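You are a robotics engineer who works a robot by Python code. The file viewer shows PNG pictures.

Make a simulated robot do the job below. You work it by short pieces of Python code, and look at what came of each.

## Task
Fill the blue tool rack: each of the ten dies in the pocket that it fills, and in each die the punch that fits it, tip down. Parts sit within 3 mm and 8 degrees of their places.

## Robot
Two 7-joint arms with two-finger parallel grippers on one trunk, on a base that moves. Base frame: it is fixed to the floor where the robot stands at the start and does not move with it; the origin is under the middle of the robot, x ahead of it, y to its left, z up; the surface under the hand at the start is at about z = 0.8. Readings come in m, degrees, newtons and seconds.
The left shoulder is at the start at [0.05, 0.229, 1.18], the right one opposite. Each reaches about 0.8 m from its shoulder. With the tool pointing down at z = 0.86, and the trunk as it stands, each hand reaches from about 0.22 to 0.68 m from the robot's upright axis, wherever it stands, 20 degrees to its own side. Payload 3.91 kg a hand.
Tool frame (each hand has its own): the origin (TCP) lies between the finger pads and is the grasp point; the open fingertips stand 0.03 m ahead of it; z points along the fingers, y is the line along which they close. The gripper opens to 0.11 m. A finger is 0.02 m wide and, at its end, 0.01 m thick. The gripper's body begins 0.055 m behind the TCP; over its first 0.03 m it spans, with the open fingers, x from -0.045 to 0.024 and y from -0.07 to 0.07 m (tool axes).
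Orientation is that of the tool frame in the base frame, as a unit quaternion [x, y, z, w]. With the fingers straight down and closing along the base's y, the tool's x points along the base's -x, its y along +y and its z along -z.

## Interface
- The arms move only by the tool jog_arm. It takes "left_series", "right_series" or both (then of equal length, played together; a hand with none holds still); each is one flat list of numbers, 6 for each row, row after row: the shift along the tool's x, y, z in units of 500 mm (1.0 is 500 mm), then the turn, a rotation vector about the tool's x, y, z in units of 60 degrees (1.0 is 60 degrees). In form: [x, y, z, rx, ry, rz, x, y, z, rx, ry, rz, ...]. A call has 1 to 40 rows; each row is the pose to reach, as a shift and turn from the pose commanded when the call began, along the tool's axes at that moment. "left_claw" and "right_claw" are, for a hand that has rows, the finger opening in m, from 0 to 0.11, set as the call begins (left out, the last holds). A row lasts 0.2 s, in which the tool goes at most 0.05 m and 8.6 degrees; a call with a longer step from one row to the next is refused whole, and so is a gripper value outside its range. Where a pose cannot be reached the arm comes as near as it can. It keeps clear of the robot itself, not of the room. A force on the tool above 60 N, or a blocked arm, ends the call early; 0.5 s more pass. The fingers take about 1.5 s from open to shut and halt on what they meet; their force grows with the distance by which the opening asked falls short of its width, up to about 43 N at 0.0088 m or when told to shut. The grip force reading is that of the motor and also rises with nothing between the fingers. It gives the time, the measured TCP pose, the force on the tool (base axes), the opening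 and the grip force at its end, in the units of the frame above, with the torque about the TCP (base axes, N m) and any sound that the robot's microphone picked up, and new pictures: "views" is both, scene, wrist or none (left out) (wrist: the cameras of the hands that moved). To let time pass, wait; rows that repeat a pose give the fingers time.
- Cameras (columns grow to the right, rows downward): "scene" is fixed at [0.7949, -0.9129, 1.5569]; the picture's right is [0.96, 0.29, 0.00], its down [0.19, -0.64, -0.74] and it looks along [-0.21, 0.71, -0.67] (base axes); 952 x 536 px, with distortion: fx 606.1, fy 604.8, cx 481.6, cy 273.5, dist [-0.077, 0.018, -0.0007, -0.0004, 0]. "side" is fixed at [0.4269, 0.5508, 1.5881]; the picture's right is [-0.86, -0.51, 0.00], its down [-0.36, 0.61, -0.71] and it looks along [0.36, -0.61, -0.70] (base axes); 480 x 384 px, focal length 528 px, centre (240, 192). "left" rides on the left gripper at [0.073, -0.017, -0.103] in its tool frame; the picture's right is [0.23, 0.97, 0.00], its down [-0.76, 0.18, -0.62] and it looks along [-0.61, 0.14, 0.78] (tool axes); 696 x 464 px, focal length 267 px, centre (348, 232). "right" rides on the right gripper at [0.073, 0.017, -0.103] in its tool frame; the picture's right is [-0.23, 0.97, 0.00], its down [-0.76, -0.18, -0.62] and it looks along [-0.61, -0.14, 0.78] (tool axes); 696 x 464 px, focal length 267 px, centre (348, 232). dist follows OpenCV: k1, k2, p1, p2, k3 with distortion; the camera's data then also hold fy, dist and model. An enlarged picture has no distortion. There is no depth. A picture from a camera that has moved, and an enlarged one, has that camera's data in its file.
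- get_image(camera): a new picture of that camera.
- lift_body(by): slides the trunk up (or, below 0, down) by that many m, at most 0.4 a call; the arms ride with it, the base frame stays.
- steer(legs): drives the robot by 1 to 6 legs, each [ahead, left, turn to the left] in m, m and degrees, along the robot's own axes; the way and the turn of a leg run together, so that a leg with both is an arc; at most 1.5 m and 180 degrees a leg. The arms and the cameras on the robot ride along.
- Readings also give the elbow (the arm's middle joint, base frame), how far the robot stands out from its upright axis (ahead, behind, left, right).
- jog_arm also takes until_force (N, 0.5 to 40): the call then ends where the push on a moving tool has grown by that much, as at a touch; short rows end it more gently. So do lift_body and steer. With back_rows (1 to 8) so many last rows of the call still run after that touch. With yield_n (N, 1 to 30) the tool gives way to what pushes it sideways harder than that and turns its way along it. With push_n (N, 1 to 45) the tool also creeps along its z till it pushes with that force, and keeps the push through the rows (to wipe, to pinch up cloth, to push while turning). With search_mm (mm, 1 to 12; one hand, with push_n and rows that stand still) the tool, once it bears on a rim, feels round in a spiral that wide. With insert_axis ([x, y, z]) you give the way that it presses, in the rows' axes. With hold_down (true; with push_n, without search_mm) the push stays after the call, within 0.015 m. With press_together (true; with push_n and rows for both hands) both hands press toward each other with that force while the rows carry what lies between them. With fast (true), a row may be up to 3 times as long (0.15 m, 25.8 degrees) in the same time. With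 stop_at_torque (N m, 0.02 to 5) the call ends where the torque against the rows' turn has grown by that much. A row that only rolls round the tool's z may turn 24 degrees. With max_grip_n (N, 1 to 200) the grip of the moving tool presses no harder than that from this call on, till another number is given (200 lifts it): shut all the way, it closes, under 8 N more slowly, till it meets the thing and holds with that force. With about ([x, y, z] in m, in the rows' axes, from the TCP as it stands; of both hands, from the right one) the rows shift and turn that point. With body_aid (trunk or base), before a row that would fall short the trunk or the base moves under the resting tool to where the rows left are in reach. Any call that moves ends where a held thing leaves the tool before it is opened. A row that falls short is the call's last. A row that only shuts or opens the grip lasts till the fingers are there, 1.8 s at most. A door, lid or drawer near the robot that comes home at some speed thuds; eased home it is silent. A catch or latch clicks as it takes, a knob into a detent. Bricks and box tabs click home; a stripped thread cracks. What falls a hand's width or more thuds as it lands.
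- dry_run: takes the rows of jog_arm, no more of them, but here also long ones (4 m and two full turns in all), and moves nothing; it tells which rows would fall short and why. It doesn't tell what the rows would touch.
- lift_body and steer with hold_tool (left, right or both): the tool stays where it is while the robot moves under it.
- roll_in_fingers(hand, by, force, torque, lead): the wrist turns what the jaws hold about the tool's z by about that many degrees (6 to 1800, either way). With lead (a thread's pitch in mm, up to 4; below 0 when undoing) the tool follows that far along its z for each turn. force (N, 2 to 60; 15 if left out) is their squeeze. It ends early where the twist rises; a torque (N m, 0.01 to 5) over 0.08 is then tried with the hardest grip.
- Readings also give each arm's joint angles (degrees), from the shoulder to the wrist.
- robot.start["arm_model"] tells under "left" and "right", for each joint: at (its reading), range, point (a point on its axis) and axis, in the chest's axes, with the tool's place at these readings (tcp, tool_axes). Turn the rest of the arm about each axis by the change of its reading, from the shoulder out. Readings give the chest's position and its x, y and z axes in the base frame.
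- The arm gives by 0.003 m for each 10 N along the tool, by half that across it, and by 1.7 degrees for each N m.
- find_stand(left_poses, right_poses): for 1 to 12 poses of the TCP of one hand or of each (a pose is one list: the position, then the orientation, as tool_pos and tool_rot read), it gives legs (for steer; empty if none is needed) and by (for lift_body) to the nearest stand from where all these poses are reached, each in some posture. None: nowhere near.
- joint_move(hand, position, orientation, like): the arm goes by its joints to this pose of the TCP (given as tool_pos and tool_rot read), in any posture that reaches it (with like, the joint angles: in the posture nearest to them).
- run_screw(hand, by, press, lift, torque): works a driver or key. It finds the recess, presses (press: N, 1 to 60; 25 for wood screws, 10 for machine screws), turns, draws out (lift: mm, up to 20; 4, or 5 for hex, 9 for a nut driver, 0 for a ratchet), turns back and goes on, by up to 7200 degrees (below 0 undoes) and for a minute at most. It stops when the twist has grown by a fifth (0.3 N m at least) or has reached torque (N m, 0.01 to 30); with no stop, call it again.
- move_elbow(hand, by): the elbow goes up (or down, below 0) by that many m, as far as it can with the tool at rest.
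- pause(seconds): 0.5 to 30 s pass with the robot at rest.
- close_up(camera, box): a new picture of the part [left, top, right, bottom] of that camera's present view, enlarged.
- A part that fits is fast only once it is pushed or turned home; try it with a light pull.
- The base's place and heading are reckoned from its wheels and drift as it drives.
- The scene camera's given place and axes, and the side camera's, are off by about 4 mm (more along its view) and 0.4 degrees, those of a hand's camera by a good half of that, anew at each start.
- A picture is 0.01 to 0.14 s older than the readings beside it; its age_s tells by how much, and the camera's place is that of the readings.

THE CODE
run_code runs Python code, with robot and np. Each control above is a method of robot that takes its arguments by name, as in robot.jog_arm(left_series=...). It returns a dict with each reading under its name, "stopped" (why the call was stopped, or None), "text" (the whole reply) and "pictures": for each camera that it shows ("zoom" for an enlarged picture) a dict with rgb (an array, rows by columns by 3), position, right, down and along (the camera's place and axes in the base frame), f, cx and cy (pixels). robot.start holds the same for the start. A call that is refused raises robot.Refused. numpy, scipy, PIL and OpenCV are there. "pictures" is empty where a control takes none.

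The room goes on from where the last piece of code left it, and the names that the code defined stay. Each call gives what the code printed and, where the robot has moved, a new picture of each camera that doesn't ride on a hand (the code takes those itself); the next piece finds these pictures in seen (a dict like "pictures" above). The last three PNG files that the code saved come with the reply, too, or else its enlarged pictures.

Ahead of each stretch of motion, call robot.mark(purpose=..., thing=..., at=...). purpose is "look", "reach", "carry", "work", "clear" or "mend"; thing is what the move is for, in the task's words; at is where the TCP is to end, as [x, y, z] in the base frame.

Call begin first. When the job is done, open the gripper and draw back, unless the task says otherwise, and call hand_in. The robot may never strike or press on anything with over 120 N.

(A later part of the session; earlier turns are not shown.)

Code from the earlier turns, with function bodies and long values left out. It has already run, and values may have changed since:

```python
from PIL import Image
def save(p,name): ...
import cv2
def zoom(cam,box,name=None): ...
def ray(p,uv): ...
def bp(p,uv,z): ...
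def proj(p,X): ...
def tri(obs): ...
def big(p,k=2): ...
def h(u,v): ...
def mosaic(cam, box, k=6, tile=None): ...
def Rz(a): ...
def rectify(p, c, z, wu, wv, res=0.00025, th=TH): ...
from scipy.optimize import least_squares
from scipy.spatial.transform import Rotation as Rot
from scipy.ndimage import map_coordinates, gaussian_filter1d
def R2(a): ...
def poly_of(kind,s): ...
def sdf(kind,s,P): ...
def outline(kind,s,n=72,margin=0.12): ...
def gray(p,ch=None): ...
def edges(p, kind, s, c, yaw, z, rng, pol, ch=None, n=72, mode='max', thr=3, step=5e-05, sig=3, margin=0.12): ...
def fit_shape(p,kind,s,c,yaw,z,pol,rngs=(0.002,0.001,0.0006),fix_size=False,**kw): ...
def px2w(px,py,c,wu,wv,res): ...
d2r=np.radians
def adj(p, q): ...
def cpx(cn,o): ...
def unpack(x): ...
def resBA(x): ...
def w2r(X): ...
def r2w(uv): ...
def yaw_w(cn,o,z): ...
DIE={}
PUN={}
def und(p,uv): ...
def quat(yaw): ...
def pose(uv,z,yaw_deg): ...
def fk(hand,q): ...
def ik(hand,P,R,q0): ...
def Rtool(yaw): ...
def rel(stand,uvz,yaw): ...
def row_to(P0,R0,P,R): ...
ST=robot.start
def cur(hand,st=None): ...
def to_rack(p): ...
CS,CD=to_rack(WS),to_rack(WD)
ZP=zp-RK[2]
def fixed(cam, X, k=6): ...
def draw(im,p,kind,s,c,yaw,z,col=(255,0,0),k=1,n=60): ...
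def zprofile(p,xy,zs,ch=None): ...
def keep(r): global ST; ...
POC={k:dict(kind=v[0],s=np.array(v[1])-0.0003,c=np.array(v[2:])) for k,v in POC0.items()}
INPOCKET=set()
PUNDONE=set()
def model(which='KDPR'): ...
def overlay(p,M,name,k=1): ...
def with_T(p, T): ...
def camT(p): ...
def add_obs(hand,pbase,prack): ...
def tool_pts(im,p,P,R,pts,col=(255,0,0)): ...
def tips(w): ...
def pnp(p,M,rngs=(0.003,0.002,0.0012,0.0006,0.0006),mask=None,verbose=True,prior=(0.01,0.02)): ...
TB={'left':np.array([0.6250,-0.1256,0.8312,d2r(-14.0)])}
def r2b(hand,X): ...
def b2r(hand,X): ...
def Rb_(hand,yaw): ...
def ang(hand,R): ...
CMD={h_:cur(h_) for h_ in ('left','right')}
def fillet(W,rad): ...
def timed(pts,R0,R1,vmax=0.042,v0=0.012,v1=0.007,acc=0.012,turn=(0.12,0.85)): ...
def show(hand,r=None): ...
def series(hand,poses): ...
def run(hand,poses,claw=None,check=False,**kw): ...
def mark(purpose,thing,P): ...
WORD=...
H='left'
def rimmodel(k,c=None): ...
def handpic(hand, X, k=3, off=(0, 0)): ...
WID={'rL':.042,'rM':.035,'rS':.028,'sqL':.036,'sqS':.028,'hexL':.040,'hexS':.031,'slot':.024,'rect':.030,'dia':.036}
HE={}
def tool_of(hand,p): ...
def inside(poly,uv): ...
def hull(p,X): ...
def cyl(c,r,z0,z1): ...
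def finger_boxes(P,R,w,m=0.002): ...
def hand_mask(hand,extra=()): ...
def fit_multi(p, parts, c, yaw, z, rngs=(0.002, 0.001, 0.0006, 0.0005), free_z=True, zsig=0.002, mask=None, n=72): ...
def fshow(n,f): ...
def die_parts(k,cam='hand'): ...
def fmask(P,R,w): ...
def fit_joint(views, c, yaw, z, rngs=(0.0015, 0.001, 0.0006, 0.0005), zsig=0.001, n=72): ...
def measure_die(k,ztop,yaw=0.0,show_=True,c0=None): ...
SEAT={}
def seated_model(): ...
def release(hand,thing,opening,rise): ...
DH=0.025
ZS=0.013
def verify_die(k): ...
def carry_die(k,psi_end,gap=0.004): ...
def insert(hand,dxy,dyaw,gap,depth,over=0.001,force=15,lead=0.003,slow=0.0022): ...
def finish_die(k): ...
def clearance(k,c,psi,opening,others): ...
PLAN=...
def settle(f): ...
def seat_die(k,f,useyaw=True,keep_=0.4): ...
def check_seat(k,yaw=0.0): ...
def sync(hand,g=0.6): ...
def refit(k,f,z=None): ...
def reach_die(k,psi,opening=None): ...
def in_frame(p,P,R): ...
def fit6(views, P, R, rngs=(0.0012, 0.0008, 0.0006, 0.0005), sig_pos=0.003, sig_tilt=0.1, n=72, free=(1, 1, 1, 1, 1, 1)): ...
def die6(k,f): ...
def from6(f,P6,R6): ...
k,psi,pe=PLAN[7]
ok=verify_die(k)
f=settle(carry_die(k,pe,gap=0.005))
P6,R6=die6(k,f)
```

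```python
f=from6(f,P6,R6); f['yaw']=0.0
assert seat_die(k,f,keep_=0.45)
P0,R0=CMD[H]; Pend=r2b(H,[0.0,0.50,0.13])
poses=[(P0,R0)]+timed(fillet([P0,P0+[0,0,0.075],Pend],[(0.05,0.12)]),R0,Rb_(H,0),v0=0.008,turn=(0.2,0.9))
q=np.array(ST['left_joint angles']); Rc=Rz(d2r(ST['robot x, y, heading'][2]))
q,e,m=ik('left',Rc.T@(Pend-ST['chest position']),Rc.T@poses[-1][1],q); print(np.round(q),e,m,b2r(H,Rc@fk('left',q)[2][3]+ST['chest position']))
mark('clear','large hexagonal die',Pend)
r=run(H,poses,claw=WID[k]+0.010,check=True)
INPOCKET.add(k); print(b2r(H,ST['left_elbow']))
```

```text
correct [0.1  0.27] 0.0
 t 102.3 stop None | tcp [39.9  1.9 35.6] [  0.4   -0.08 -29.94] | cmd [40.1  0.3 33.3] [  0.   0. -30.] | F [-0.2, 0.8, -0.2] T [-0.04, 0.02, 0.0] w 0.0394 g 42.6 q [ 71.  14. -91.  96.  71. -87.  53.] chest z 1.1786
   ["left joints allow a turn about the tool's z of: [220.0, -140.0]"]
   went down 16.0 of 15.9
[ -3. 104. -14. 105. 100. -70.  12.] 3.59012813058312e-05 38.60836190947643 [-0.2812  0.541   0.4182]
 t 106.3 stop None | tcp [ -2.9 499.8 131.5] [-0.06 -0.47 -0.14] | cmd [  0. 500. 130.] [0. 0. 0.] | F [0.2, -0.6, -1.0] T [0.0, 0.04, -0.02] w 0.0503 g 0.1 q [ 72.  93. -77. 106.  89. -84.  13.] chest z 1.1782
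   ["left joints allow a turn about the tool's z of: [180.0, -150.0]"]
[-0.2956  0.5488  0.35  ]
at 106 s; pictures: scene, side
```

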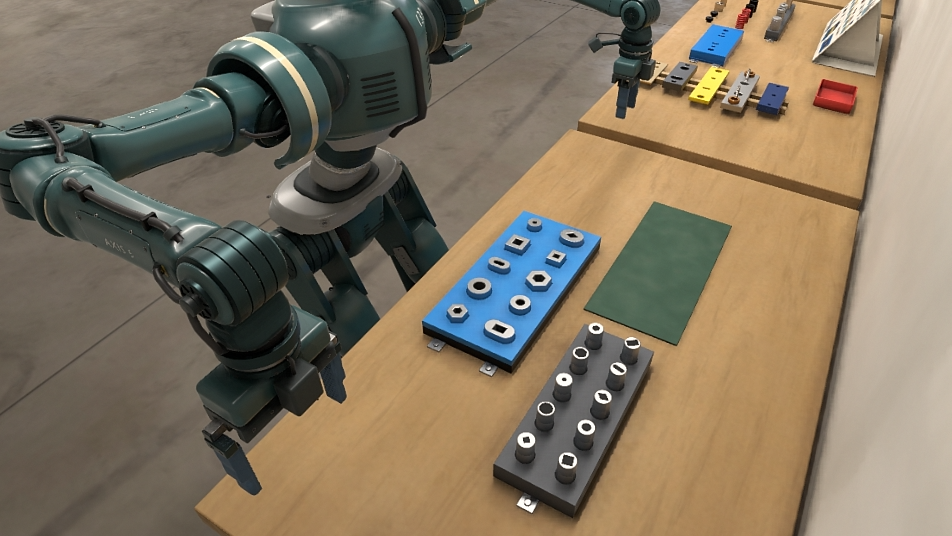

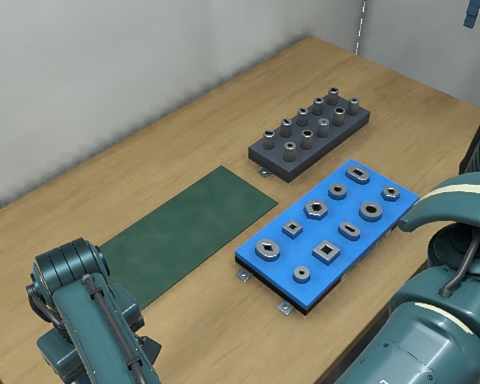

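```python
def rackpose(p,C): 
    p=dict(p)
    for kk in ('position','right','down','along'): p[kk]=C[kk]
    return p
MS2=rackpose(mosaic('scene',[410,195,670,520]),CS); MD2=rackpose(mosaic('side',[225,80,425,320]),CD)
for k in DIE:
    pc=POC[k]['c']; v=DIE[k]
    a=fit_shape(MS2,v['hk'],v['hs'],pc,0,ZS,0,rngs=(0.001,0.0007,0.0006),ch=0,mode='outer',thr=6)
    b=fit_shape(MD2,v['hk'],v['hs'],pc,0,ZS,0,rngs=(0.001,0.0007,0.0006),ch=0,mode='outer',thr=6)
    f=fit_joint([(MS2,die_parts(k),None),(MD2,die_parts(k),None)],pc,0,ZS,rngs=(0.001,0.0007,0.0005))
    print(k,'scene',np.round((a['c']-pc)*1000,2),round(np.degrees(a['yaw']),1),np.round(a['s']*1000,1),'side',np.round((b['c']-pc)*1000,2),round(np.degrees(b['yaw']),1),np.round(b['s']*1000,1),'joint',np.round((f['c']-pc)*1000,2),round(np.degrees(f['yaw']),1),round(f['z']*1000,2),f['n'])
    SEAT[k]=dict(SEAT.get(k,{}),cj=f['c'],yj=f['yaw'],zj=f['z'],cs=a['c'],cd=b['c'],ys=a['yaw'],yd=b['yaw'])
for k,v in PUN.items():
    a=fit_shape(MS2,v['kind'],v['s'],v['c'],d2r(v['yaw']),ZP,1,rngs=(0.001,0.0006)); print(k,np.round((a['c']-v['c'])*1000,2),round(np.degrees(a['yaw'])-v['yaw'],1),end=' | ')
a=rectify(MS2,(0,0),ZS,0.17,0.37,0.0003,0); b=rectify(MD2,(0,0),ZS,0.17,0.37,0.0003,0)
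Image.fromarray(np.vstack([a,b])).save('r1.png')
```

```text
hexL scene [-0.51 -0.17] -0.2 [21.4] side [-0.26 -0.36] -0.2 [21.7] joint [ 0.49 -0.66] 0.3 12.83 ['0:46/71', '0:53/70', '1:36/71', '1:45/70']
hexS scene [-0.22 -0.28] 0.2 [15.4] side [ 0.12 -0.3 ] -0.6 [15.9] joint [-0.43  0.2 ] -0.2 12.89 ['0:38/68', '0:45/70', '1:45/68', '1:25/69']
sqL scene [-0.16 -0.22] -0.1 [18.1] side [ 0.38 -0.29] -0.0 [18.9] joint [-0.    0.28] -0.0 12.87 ['0:69/72', '0:36/72', '1:24/72', '1:47/72']
rM scene [0.51 0.33] 2.7 [17.2] side [ 0.47 -0.02] -1.0 [16.4] joint [ 0.5  -0.04] 0.2 12.97 ['0:72/72', '0:72/72', '1:72/72', '1:67/67']
dia scene [-0.13  0.13] -0.5 [29.1 17.9] side [ 0.03 -0.22] -1.0 [27.5 16.7] joint [-0.54  0.05] 0.9 12.33 ['0:37/72', '0:51/72', '1:41/72', '1:61/72']
slot scene [ 0.04 -0.47] -0.0 [22.5 10.5] side [ 0.02 -0.37] 0.2 [22.5 10.4] joint [ 0.03 -0.4 ] 0.1 12.93 ['0:72/72', '0:72/72', '1:71/72', '1:65/65']
rect scene [0.76 0.18] -0.0 [22.  15.2] side [ 0.34 -0.35] -0.0 [20.7 15. ] joint [ 0.48 -0.52] 0.5 12.96 ['0:23/71', '0:48/70', '1:47/72', '1:31/69']
sqS scene [0.13 0.13] 0.3 [13.6] side [0.32 0.06] 0.1 [13.9] joint [-0.17 -0.41] -0.0 12.77 ['0:64/72', '0:40/72', '1:36/72', '1:41/72']
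rL scene [ 0.33 -0.19] 1.9 [22.4] side [ 0.35 -0.14] -2.4 [22.4] joint [ 0.35 -0.17] -0.0 12.97 ['0:72/72', '0:72/72', '1:71/72', '1:65/67']
rS scene [0.14 0.26] -0.4 [10.5] side [0.13 0.34] -0.2 [10.4] joint [0.13 0.32] -0.0 12.94 ['0:72/72', '0:66/69', '1:72/72', '1:68/68']
hexL [-0.   -0.02] 0.2 | hexS [-0.02 -0.01] -0.3 | sqL [-0.01  0.03] 0.1 | rM [-0.02 -0.04] -0.4 | dia [-0.01 -0.04] 0.0 | slot [-0.01 -0.02] -0.1 | rect [-0.02 -0.05] -0.4 | sqS [-0.02  0.07] -0.0 | rL [-0.02  0.02] 0.5 | rS [-0.02  0.01] 0.0 |
at 106 s; pictures: r1.png
```

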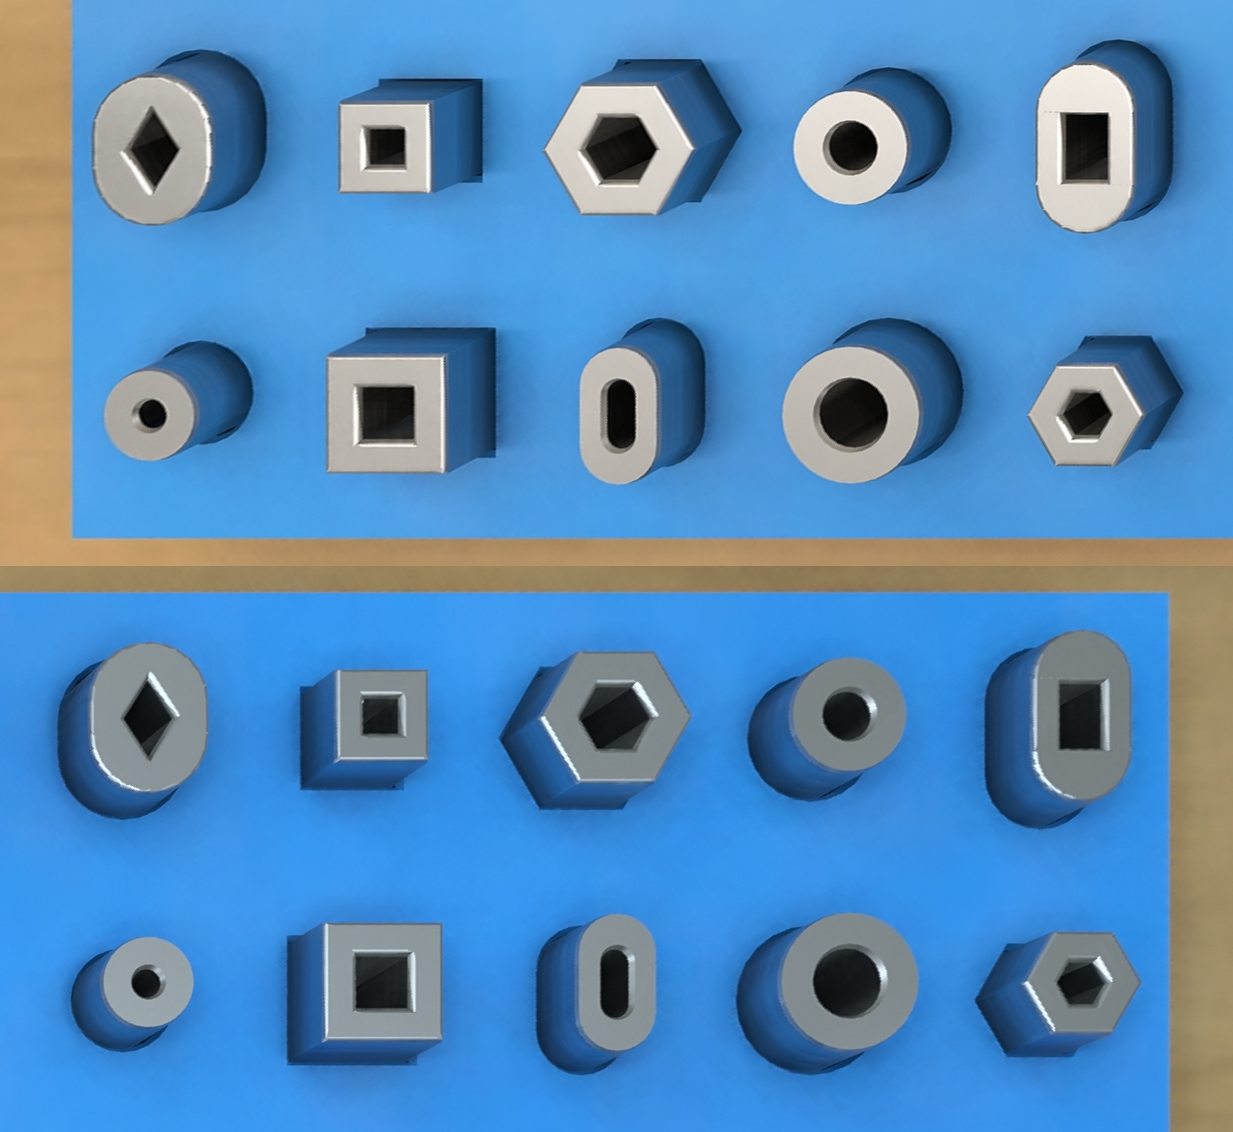

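```python
for k in DIE:
    s=SEAT[k]; c=(s['cs']+s['cd'])/2
    if k in ('rM','slot','rL','rS'): c=s['cj']
    s['c']=c; s['z']=ZS; s['yaw']=0.0 if DIE[k]['hk']=='cir' else (s['ys']+s['yd'])/2*0.7
    print(k,np.round((c-POC[k]['c'])*1000,2),round(np.degrees(s['yaw']),1),end=' | ')
print()
H='right'; TB['right']=TB['left'].copy()
Rc=Rz(d2r(ST['robot x, y, heading'][2])); ch=np.array(ST['chest position'])
Pend=r2b(H,[0.180,-0.200,0.150]); Rend=Rb_(H,0)
def ik_near(hand,P,R,q0,w=0.01):
    def f(q):
        p,r,_=fk(hand,q); return np.r_[(p-P)*1000,Rot.from_matrix(R.T@r).as_rotvec()*300,w*(q-q0)]
    return least_squares(f,q0).x
q0=np.array(ST['right_joint angles'])
q1=ik_near(H,Rc.T@(Pend-ch),Rc.T@Rend,np.array([74.,30,-82,80,76,-86,45])); print(q0,np.round(q1))
for t in np.linspace(0,1,9):
    p,r,pts=fk(H,q0+(q1-q0)*t); print(np.round(b2r(H,Rc@p+ch)*1000),np.round(ang(H,Rc@r)),np.round(b2r(H,Rc@pts[3]+ch)*1000))
HR=mosaic('right',[470,0,696,240],k=3)
Mr=[m for m in model('PR')]
pR=pnp(with_T(HR,TB[H]),Mr,mask=hand_mask(H),rngs=(0.004,0.003,0.002,0.0012,0.0006,0.0006)); overlay(pR,Mr,'a.png',0.8)
Pt,Rt=tool_of(H,pR); print(Pt,b2r(H,cur(H)[0]))
```

```text
hexL [-0.39 -0.26] -0.1 | hexS [-0.05 -0.29] -0.1 | sqL [ 0.11 -0.26] -0.0 | rM [ 0.5  -0.04] 0.0 | dia [-0.05 -0.04] -0.5 | slot [ 0.03 -0.4 ] 0.1 | rect [ 0.55 -0.09] -0.0 | sqS [0.23 0.09] 0.1 | rL [ 0.35 -0.17] 0.0 | rS [0.13 0.32] 0.0 | 
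[-15.2 103.9  16.9  86.2 103.3 -92.2   0.3] [ 81.  37. -78.  82.  82. -96.  44.]
[  33. -537.  245.] [-0.  0. -0.] [-267. -518.  419.]
[  13. -550.  203.] [ 5.  1. -9.] [-284. -527.  378.]
[  12. -536.  156.] [ 10.   3. -15.] [-284. -528.  333.]
[  30. -499.  115.] [ 15.   6. -17.] [-265. -522.  293.]
[  60. -444.   90.] [ 17.   8. -16.] [-230. -508.  262.]
[  96. -379.   82.] [ 18.   9. -12.] [-185. -487.  248.]
[ 129. -313.   92.] [15.  8. -8.] [-135. -460.  251.]
[ 158. -251.  116.] [ 9.  5. -4.] [ -88. -428.  274.]
[ 180. -200.  150.] [-0. -0. -0.] [ -50. -392.  312.]
pnp [-2.6603 -0.1905 -1.1383] [ 0.112  -0.0955  0.2503] rms 0.089  R 10/10 PhexL 29/29 Pdia 48/48 Pslot 48/48 PrL 48/48 PrS 48/48
[ 0.0323 -0.5355  0.2449] [ 0.0337 -0.5369  0.2466]
at 106 s; pictures: a.png
```

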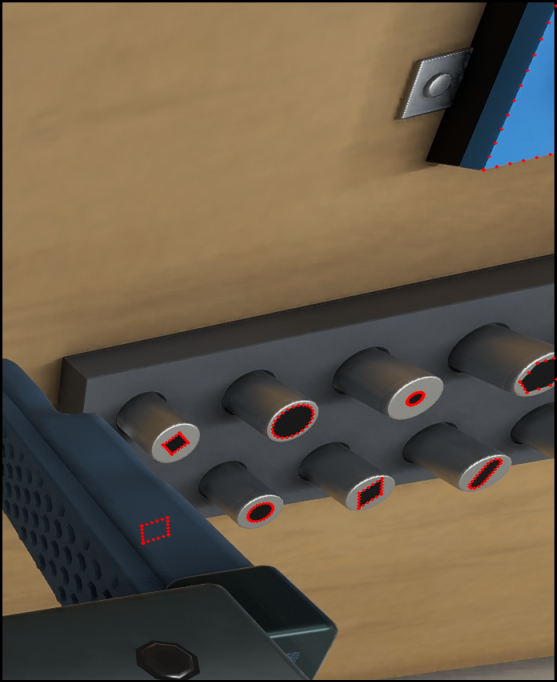

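```python
Pend=r2b(H,[0.180,-0.200,0.155])
q1=ik_near(H,Rc.T@(Pend-ch),Rc.T@Rend,np.array([74.,30,-82,80,76,-86,45]))
PG=0.022
mark('reach','small round punch',r2b(H,[0.18,-0.2,ZP-PG+0.03]))
r=keep(robot.joint_move(hand='right',position=[float(x) for x in Pend],orientation=[float(x) for x in Rot.from_matrix(Rend).as_quat()],like=[float(x) for x in q1]))
CMD[H]=(Pend,Rend); show(H)
HR=mosaic('right',[150,0,696,260],k=2.5)
Mr=model('PR')+seated_model()
pR=pnp(with_T(HR,TB[H]),Mr,mask=hand_mask(H),rngs=(0.003,0.003,0.002,0.0012,0.0006,0.0006)); add_obs(H,HR,pR); overlay(pR,Mr,'a.png',0.7)
Pt,Rt=tool_of(H,pR); print(Pt,Rot.from_matrix(Rt@np.diag([-1.,1,-1])).as_euler('xyz',degrees=True))
ims=[]
for cam in ('scene','side'):
    p=fixed(cam,Pt+[0,0,-0.02],6); im=p['rgb'].copy(); tool_pts(im,p,Pt,Rt,tips(ST['right_width'])); Image.fromarray(im).save(cam+'_.png')
```

```text
t 110.1 stop None | tcp [ 181.1 -200.2  155.7] [-0.14  0.21  0.22] | cmd [ 180. -200.  155.] [0. 0. 0.] | F [-0.5, 0.6, -0.1] T [-0.03, 0.0, 0.03] w 0.1097 g 0.0 q [ 81.  37. -75.  82.  81. -98.  43.] chest z 1.1774
pnp [-2.43    0.8383 -2.1771] [ 0.0687 -0.3008  0.1917] rms 0.085  PhexL 46/46 PhexS 43/43 PrM 48/48 Pdia 48/48 Pslot 48/48 PsqS 48/48 PrL 48/48 PrS 48/48
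[ 0.1781 -0.1991  0.1538] [ 0.007  -0.0272  0.4333]
at 110 s; pictures: scene, side, a.png, scene_.png, side_.png
```

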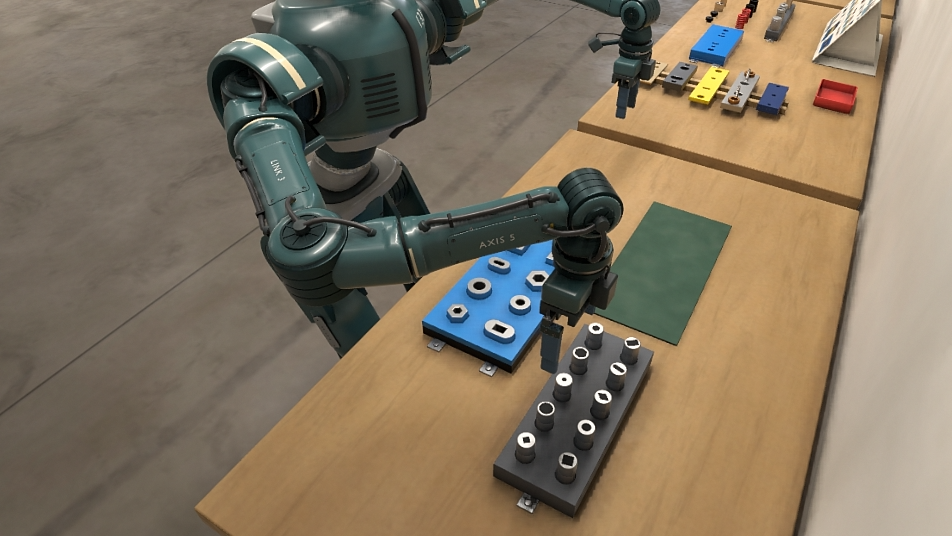

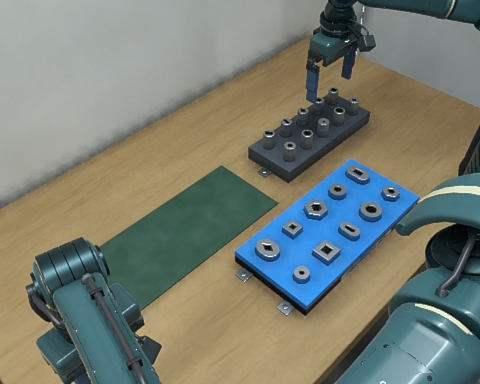

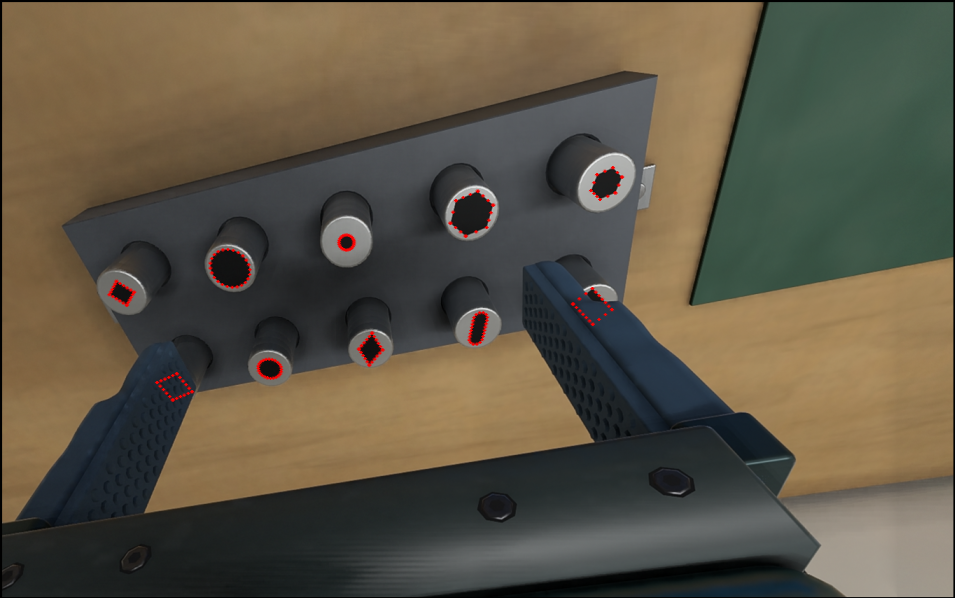

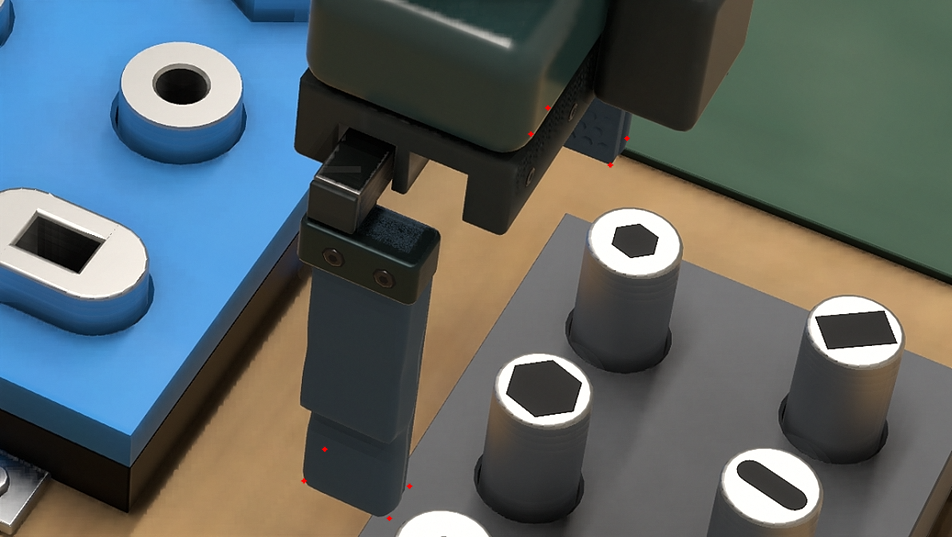

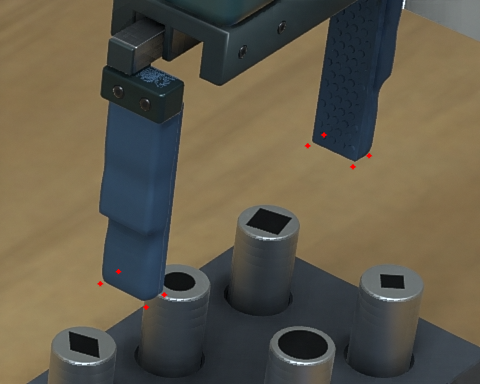

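```python
HE['right']=(HE['right'][0]-np.array([-0.0003,-0.0012,-0.0010]),HE['right'][1])
print(tool_of(H,pR)[0]); sync(H,0.9)
PG=0.022
def punch_at_grasp(k):
    v=PUN[k]; HR=mosaic('right',[150,0,600,240],k=2.5)
    Mr=model('P')
    pR=pnp(with_T(HR,TB[H]),[m for m in Mr if m['n']!='P'+k]+model('R'),mask=hand_mask(H,[cyl(v['c'],0.013,0,ZP+0.001)]),rngs=(0.003,0.002,0.0012,0.0006,0.0006),prior=(0.004,0.005))
    Pt,Rt=tool_of(H,pR)
    f=fit_multi(pR,[(v['kind'],v['s'],1,0,'max',20)],v['c'],d2r(v['yaw']),ZP,rngs=(0.003,0.002,0.001,0.0006),free_z=False); fshow('at grasp',f)
    print('   tool by camera',Pt*1000,Rot.from_matrix(Rt@np.diag([-1.,1,-1])).as_euler('xyz',degrees=True))
    im=pR['rgb'].copy()
    for m in Mr: draw(im,pR,m['kind'],m['s'],m['c'],m['yaw'],m['z'],n=24)
    Image.fromarray(im[100:700,200:1100]).save('g.png')
    return f,Pt,Rt
k='rS'; c=PUN[k]['c']; P0,R0=CMD[H]
Pend=r2b(H,[c[0],c[1],ZP-PG+0.03])
poses=timed(fillet([P0,Pend+[0,0,0.06],Pend],[(0.03,0.03)]),R0,Rb_(H,0),vmax=0.019,v0=0.008,v1=0.005); print(len(poses))
r=run(H,poses,claw=0.037,check=True)
f,Pt,Rt=punch_at_grasp(k)
for cam in ('scene','side'):
    p=fixed(cam,Pt+[0,0,-0.02],6); im=p['rgb'].copy(); tool_pts(im,p,Pt,Rt,tips(ST['right_width'])); Image.fromarray(im).save(cam+'_.png')
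```

```text
[ 0.1784 -0.2003  0.1548]
   sync [-1.61  0.08 -0.24]
7
 t 111.8 stop None | tcp [ 180.  -200.5   46.5] [-0.14  0.21  0.22] | cmd [ 180.  -200.    45.9] [ 0.  0. -0.] | F [0.7, 0.1, -0.1] T [0.0, 0.01, 0.0] w 0.0373 g 0.0 q [ 70.  36. -79.  78.  75. -86.  41.] chest z 1.1816
   ["right joints allow a turn about the tool's z of: [130.0, -210.0]"]
pnp [-1.6263 -0.6069 -0.7352] [ 0.1106 -0.0094  0.2187] rms 0.033  PhexL 46/46 PhexS 43/43 PsqS 18/18 PrL 32/32
   at grasp [ 180.02 -199.96] yaw -0.31 z 37.89 (72, 72) 0.04
   tool by camera [ 178.7638 -200.8749   46.2911] [0.0456 0.1253 0.4619]
at 112 s; pictures: scene, side, g.png, scene_.png, side_.png
```

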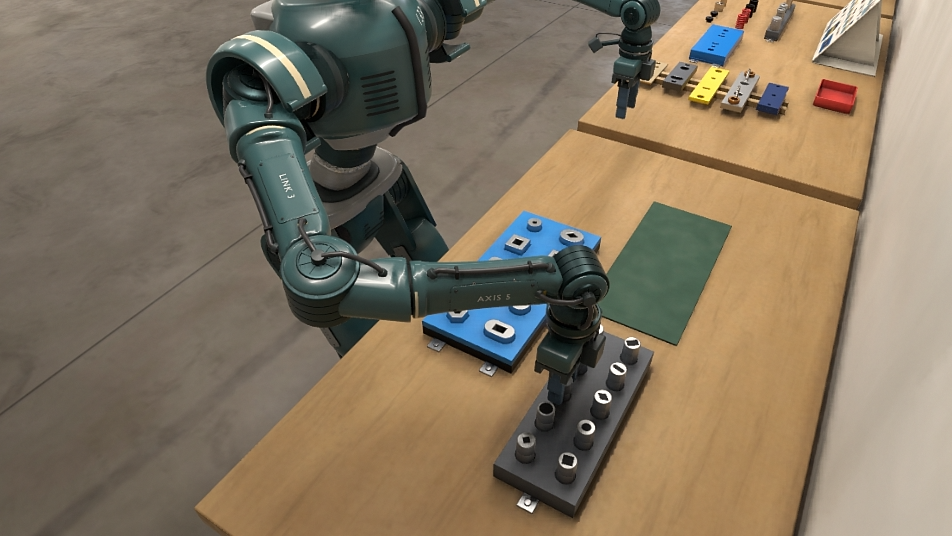

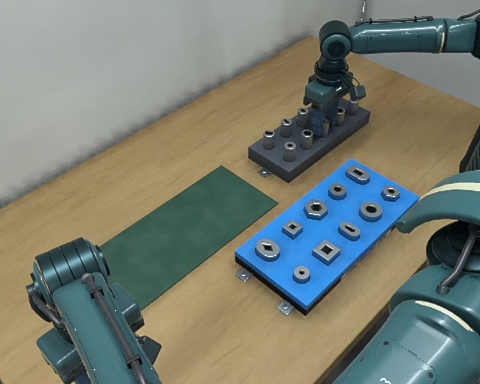

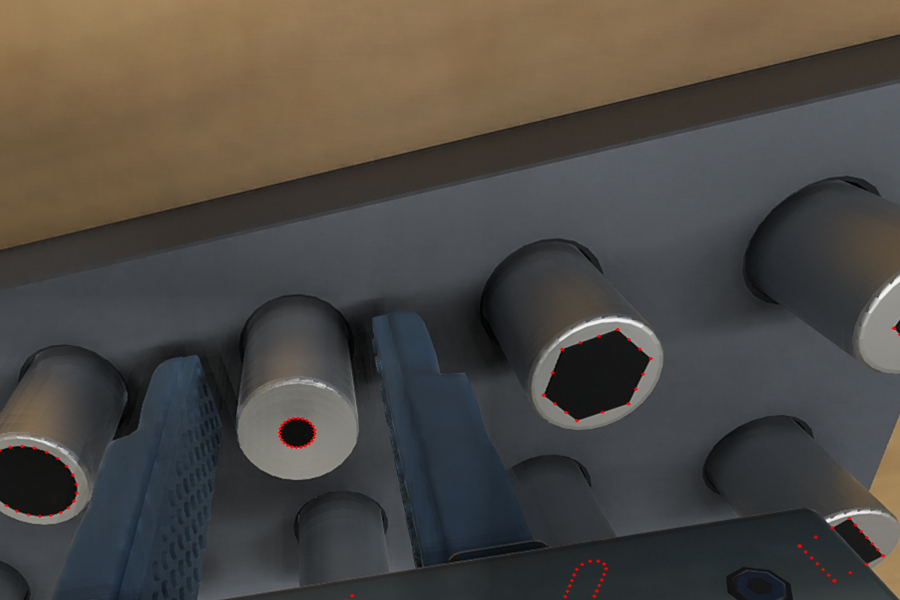

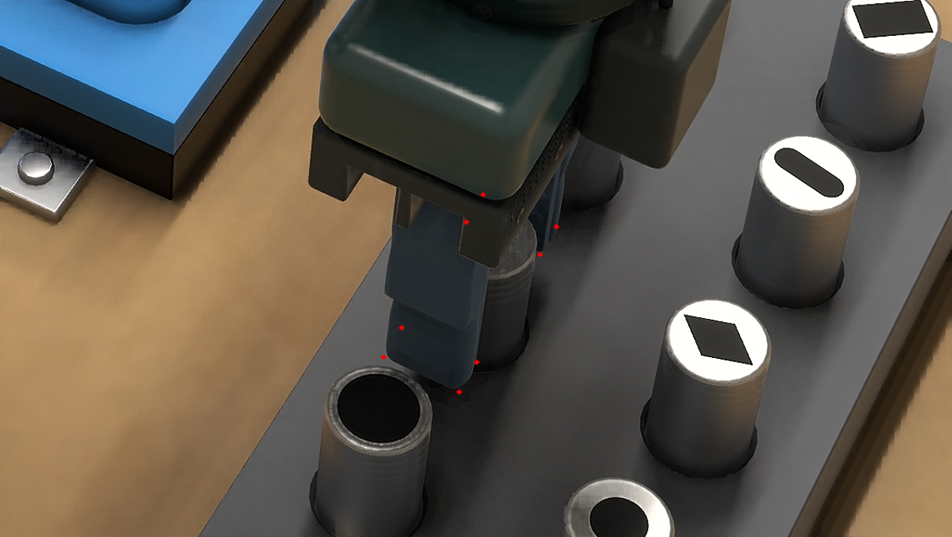

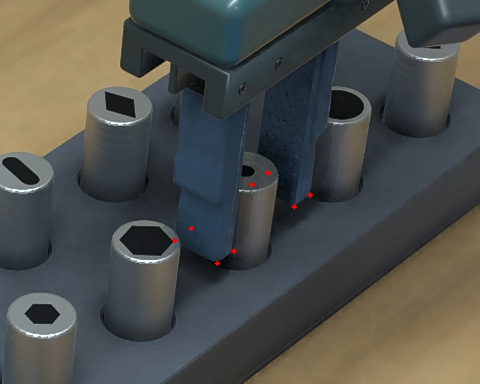

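```python
PL=0.068
def carry_punch(k,psi_end,gap=0.005,tip_clear=0.058):
    r=run(H,[CMD[H]],claw=0.012)
    assert abs(ST['right_width']-0.023)<0.003
    P0,R0=CMD[H]; pc=SEAT[k]['c']; zt=0.03-PG+PL
    Pend=r2b(H,[pc[0],pc[1],zt+ZS+gap]); ztop=r2b(H,[0,0,zt+tip_clear])[2]
    up=ztop-P0[2]; out=PL-ZP+0.012
    poses=timed(fillet([P0,np.r_[P0[:2],ztop],np.r_[Pend[:2],ztop],Pend],[(up-out,0.05),(0.05,ztop-Pend[2]-0.008)]),R0,Rb_(H,psi_end),v0=0.006,v1=0.004,acc=0.010,turn=(0.2,0.8))
    mark('carry',WORD[k]+' punch',Pend-[0,0,gap+0.018])
    r=run(H,poses,check=True); assert not r['stopped']
carry_punch(k,0)
def views_punch(k):
    pc=SEAT[k]['c']
    HR=mosaic('right',[130,0,590,240],k=2.5)
    Pt=b2r(H,CMD[H][0])
    held=[cyl(Pt[:2],0.015,0.014,Pt[2])]+[cyl(SEAT[j]['c'],0.013,ZS,ZS+PL) for j in PUNDONE]
    M=model('R')+seated_model()+[dict(n='O'+j,kind=DIE[j]['kind'],s=DIE[j]['s'],c=SEAT[j]['c'],yaw=SEAT[j]['yaw'],z=ZS,pol=0,ch=0,mode='inner',thr=10) for j in ('rS','rM','rL','slot')]
    M+=[dict(n='T'+j,kind=PUN[j]['kind'],s=PUN[j]['s'],c=PSEAT[j]['c'],yaw=PSEAT[j]['yaw'],z=PSEAT[j]['z'],pol=1,ch=0,mode='max',thr=20) for j in PSEAT]
    pR=pnp(with_T(HR,TB[H]),M,mask=hand_mask(H,held[:1]),rngs=(0.003,0.003,0.002,0.0012,0.0006,0.0006),prior=(0.004,0.006)); add_obs(H,HR,pR)
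    Pt,Rt=tool_of(H,pR); print('   tool by camera',Pt*1000,Rot.from_matrix(Rt@np.diag([-1.,1,-1])).as_euler('xyz',degrees=True))
    ps=fixed('scene',[pc[0],pc[1],0.045],6); pd=fixed('side',[pc[0],pc[1],0.045],6)
    return dict(pR=pR,ps=ps,pd=pd,Pt=Pt,Rt=Rt,M=M)
PSEAT={}
V=views_punch(k)
overlay(V['pR'],V['M'],'a.png',0.8); save(V['ps'],'b.png'); Image.fromarray(big(V['pd'])).save('c.png')
```

```text
t 112.6 stop None | tcp [ 180.2 -200.6   46.3] [-0.14  0.21  0.22] | cmd [ 180.  -200.    45.9] [ 0.  0. -0.] | F [0.0, -0.1, 0.5] T [0.03, 0.0, 0.0] w 0.0239 g 43.3 q [ 70.  36. -79.  78.  74. -86.  41.] chest z 1.1816
   ["right joints allow a turn about the tool's z of: [130.0, -210.0]"]
 t 116.2 stop None | tcp [-38.4 140.   93.9] [-0.14  0.21  0.22] | cmd [-39.9 140.3  94. ] [ 0.  0. -0.] | F [-0.2, -0.3, -2.0] T [-0.04, 0.02, 0.0] w 0.0239 g 42.7 q [ 72.  -8. -86.  92.  72. -97.  98.] chest z 1.1799
   ["right joints allow a turn about the tool's z of: [80.0, -270.0]"]
pnp [-0.675   1.437  -1.4209] [-0.0924  0.1759  0.2219] rms 0.107  R 46/49 Sdia 7/7 SrM 39/41 SsqL 27/48 Sslot 42/42 ShexL 33/41 OrM 44/44 Oslot 48/48
   tool by camera [-39.4921 140.5208  92.9187] [-0.1654  0.4043  0.4205]
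at 116 s; pictures: scene, side, a.png, b.png, c.png
```

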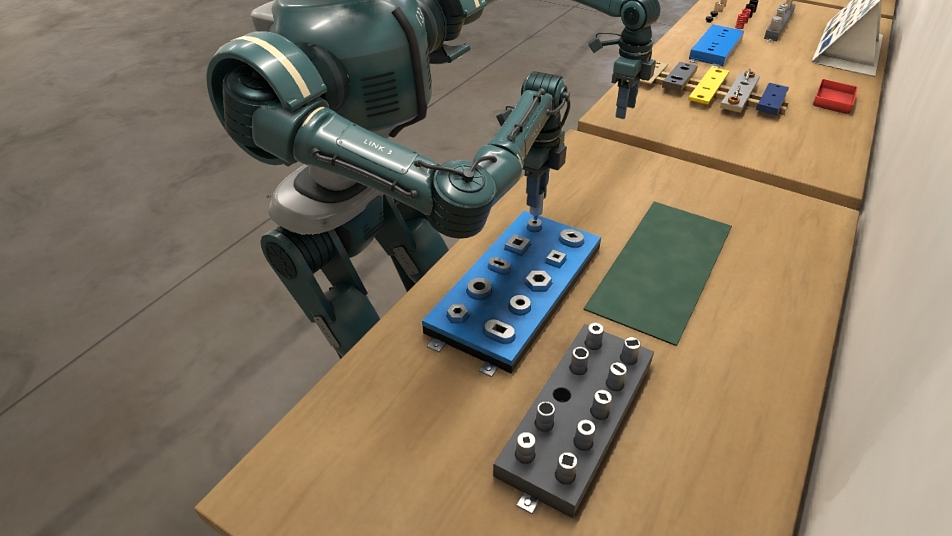

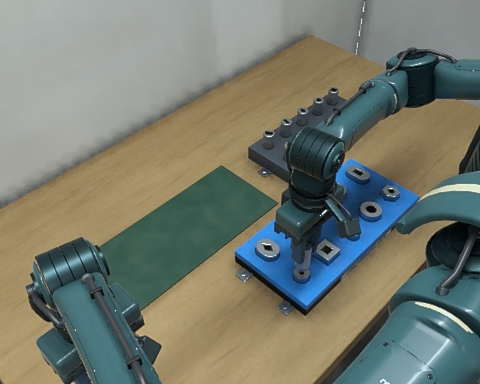

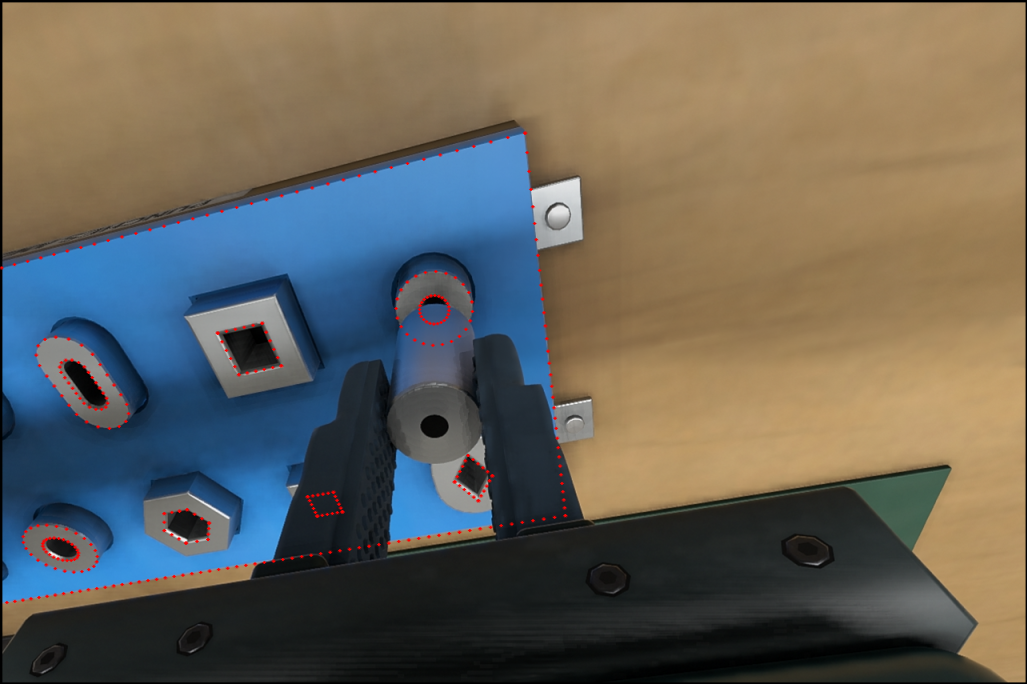

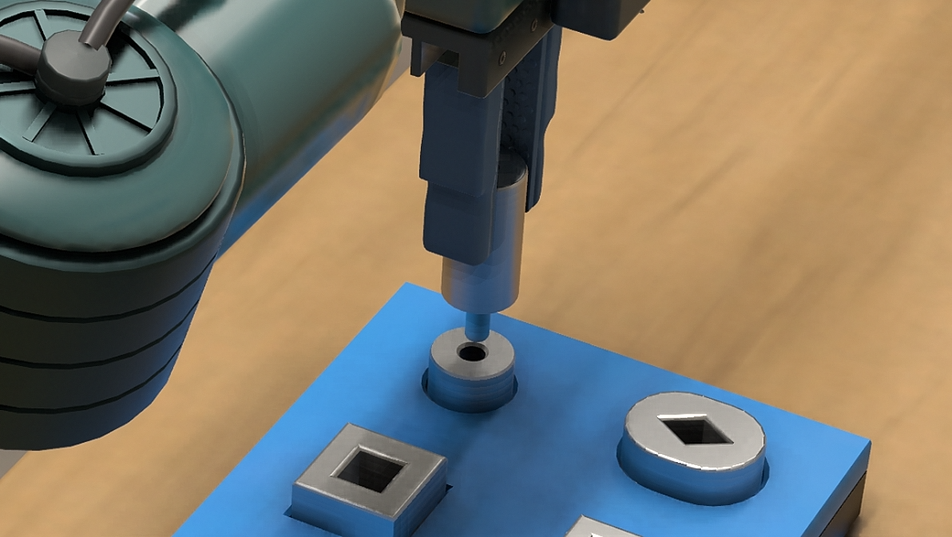

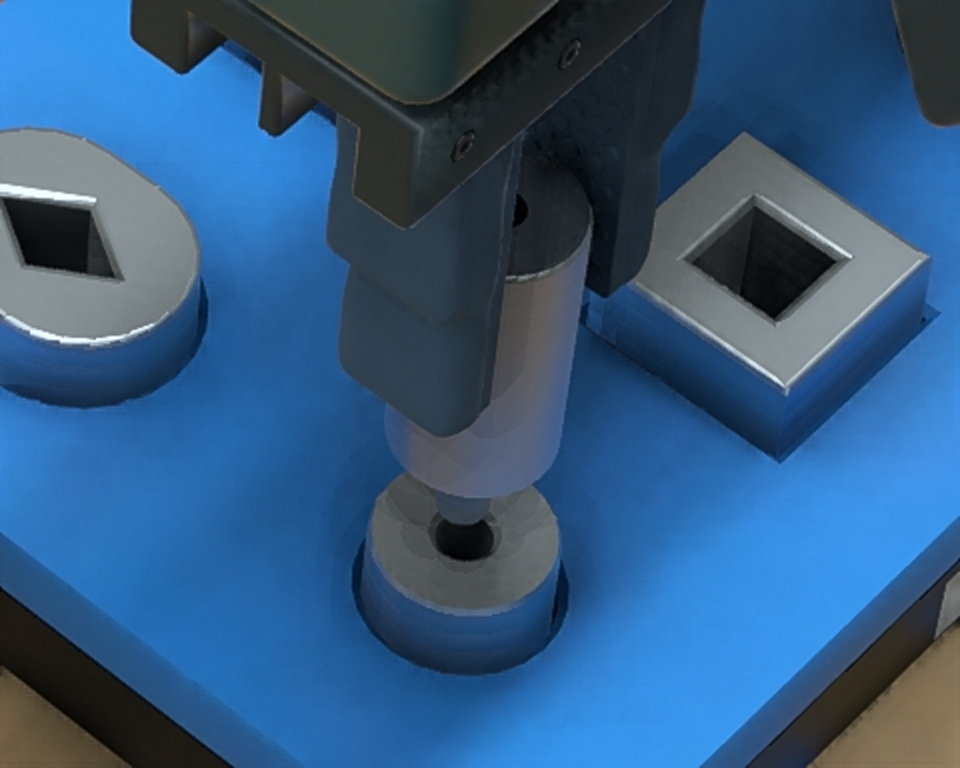

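```python
def punch_samples(k,camP,Lb,L,which):
    # points and tangents in the punch's frame (origin: middle of its top); camP: camera place in that frame
    v=PUN[k]; d=camP[:2]/np.linalg.norm(camP[:2]); n=np.array([-d[1],d[0]]); D=np.linalg.norm(camP[:2]); S=[]
    def arc(kind,s,z,sel,tag,nn):
        P,N=outline(kind,s,nn)
        for p_,n_ in zip(P,N):
            if sel is None or n_@d>sel: S.append((tag,np.r_[p_,z],np.r_[-n_[1],n_[0],0]))
    if 'm' in which: arc(v['kind'],v['s'],0,None,'mark',60)
    if 'b' in which:
        r=0.012; a=r/D
        for sg in (-1,1):
            for z in np.linspace(-0.003,-Lb+0.002,22): S.append(('body',np.r_[r*(a*d+sg*np.sqrt(1-a*a)*n),z],np.array([0,0,1.])))
    if 's' in which: arc('cir',[0.0238],-Lb,0.3,'shoulder',60)
    if 't' in which:
        s=np.array(v['s'])-0.0001
        arc(v['kind'],s,-L+0.0004,0.25,'tip',48)
        P,_=outline(v['kind'],s,200,0.0)
        for sg in (-1,1):
            p_=P[np.argmax(sg*(P@n))]
            hid=(np.sqrt(max(0.012**2-(p_@n)**2,0))-p_@d)*camP[2]/D
            for z in np.arange(-L+0.0015,-Lb-hid-0.001,0.0007): S.append(('tipside',np.r_[p_,z],np.array([0,0,1.])))
    return S
def fit_punch(k,views,P,R,Lb,L,rngs=(0.0015,0.001,0.0006,0.0005),sig=(2,2,0.5,1.5,1.5,5,0.001,0.001),name='a.png'):
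    q=np.zeros(8); sig=np.array(sig,float)
    if PUN[k]['kind']=='cir': sig[5]=0.01
    def pose(q): return P+q[:3]/1000,Rot.from_rotvec(q[3:6]*np.pi/180).as_matrix()@R
    for rng in rngs:
        Pq,Rq=pose(q); E=[]
        for vi,(p,which,mask) in enumerate(views):
            S=punch_samples(k,(p['position']-Pq)@Rq,Lb+q[6]/1000,L+q[7]/1000,which)
            tag=np.array([s[0] for s in S]); X=np.array([s[1] for s in S]); T=np.array([s[2] for s in S])
            W=Pq+X@Rq.T; uv=proj(p,W); t=proj(p,W+1e-4*T@Rq.T)-uv; t/=np.linalg.norm(t,axis=1)[:,None]; nrm=np.c_[-t[:,1],t[:,0]]
            mmpx=((W-p['position'])@p['along']).mean()/p['f']*1000
            ok=np.ones(len(S),bool) if mask is None else (mask(p,uv)|(tag=='mark')&(vi==0))
            ts=np.arange(-rng*1000/mmpx-2,rng*1000/mmpx+2,0.25)
            G=np.zeros((len(S),len(ts)))
            for ch in range(3):
                I=0
                for off in (-1,0,1):
                    Q=uv[:,None]+ts[None,:,None]*nrm[:,None]+off*t[:,None]
                    I=I+map_coordinates(gray(p,ch),[Q[...,1],Q[...,0]],order=1,mode='nearest')/3
                G+=(gaussian_filter1d(I,4,axis=1,order=1,mode='nearest')*10)**2
            G=np.sqrt(G); G[:,:6]=0; G[:,-6:]=0; j=G.argmax(1); ok&=(G.max(1)>7)&(j>6)&(j<len(ts)-7)
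            m=uv+ts[j][:,None]*nrm
            X0=X.copy(); X0[:,2]+=np.where(tag=='shoulder',q[6]/1000,0)+np.where(tag=='tip',q[7]/1000,0)
            E.append((vi,p,tag[ok],X0[ok],m[ok],nrm[ok],mmpx))
        def res(q):
            Pq,Rq=pose(q); out=[]
            for vi,p,tag,X,m,nrm,mmpx in E:
                X=X.copy(); X[:,2]-=np.where(tag=='shoulder',q[6]/1000,0)+np.where(tag=='tip',q[7]/1000,0)
                out.append(((m-proj(p,Pq+X@Rq.T))*nrm).sum(1)*mmpx)
            return out
        def res2(q):
            e=np.concatenate(res(q)); fs=max(0.12,rng*250); e=np.sign(e)*fs*np.sqrt(np.log1p((e/fs)**2)); return np.r_[e,q*0.3/sig]
        q=least_squares(res2,q,x_scale=np.minimum(sig,1)).x
    Pq,Rq=pose(q); Lb+=q[6]/1000; L+=q[7]/1000; tip=Pq-Rq[:,2]*L; s=''
    for (vi,p,tag,*_),e in zip(E,res(q)):
        s+=' |%d'%vi+''.join(' %s %d/%d'%(t,(np.abs(e[tag==t])<0.2).sum(),(tag==t).sum()) for t in dict.fromkeys(tag))
    eul=Rot.from_matrix(Rq).as_euler('xyz',degrees=True)
    print('   punch top',np.round(Pq*1000,2),'tip',np.round(tip*1000,2),'angles',np.round(eul,2),'L',round(Lb*1000,2),round(L*1000,2),s)
    ims=[]
    for p,which,mask in views:
        S=punch_samples(k,(p['position']-Pq)@Rq,Lb,L,which); uv=proj(p,Pq+np.array([s[1] for s in S])@Rq.T)
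        c=proj(p,Pq-Rq[:,2]*L*0.62)[0]; hw=int(0.021*p['f']/((Pq-p['position'])@p['along'])); hh=int(hw*1.7); kk=440/(2*hw)
        Mx=np.array([[kk,0,220-kk*c[0]],[0,kk,374-kk*c[1]]]); im=cv2.warpAffine(p['rgb'],Mx,(440,748),flags=cv2.INTER_CUBIC)
        for u,v in (uv@Mx[:,:2].T+Mx[:,2])[::2]: cv2.circle(im,(int(u*16),int(v*16)),20,(0,255,0),-1,cv2.LINE_AA,4)
        ims.append(im)
    Image.fromarray(np.hstack(ims)).save(name)
    return dict(P=Pq,R=Rq,tip=tip,Lb=Lb,L=L,yaw=d2r(eul[2]),tilt=eul[:2])
def pviews(V):
    w=ST['right_width']; B=finger_boxes(V['Pt'],V['Rt'],w+0.002,0.001)
    def hm(p,uv): return ~inside(hull(p,B[0]),uv)&~inside(hull(p,B[1]),uv)
    fm=fmask(V['Pt'],V['Rt'],w)
    return [(V['pR'],'mbs',hm),(V['ps'],'bst',fm),(V['pd'],'bst',fm)]
f=fit_multi(V['pR'],[('cir',PUN[k]['s'],1,0,'max',15)],V['Pt'][:2],0,V['Pt'][2]-0.0084,rngs=(0.003,0.002,0.001,0.0006),free_z=False); fshow('mark',f)
g=fit_punch(k,pviews(V),np.r_[f['c'],f['z']],np.eye(3),0.048,0.066,rngs=(0.003,0.002,0.0015,0.001,0.0006,0.0005),sig=(2,2,0.3,1.5,1.5,5,4,4))
```

```text
mark [-38.42 140.61] yaw -0.02 z 84.52 (72, 72) 0.04
   punch top [-38.52 140.64  84.65] tip [-39.68 140.87  18.74] angles [0.2  1.01 0.  ] L 48.04 65.92  |0 mark 60/60 body 0/13 shoulder 17/23 |1 body 9/24 shoulder 23/25 tip 5/20 tipside 11/11 |2 body 1/11 shoulder 20/24 tip 7/20 tipside 3/4
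at 116 s; pictures: a.png
```

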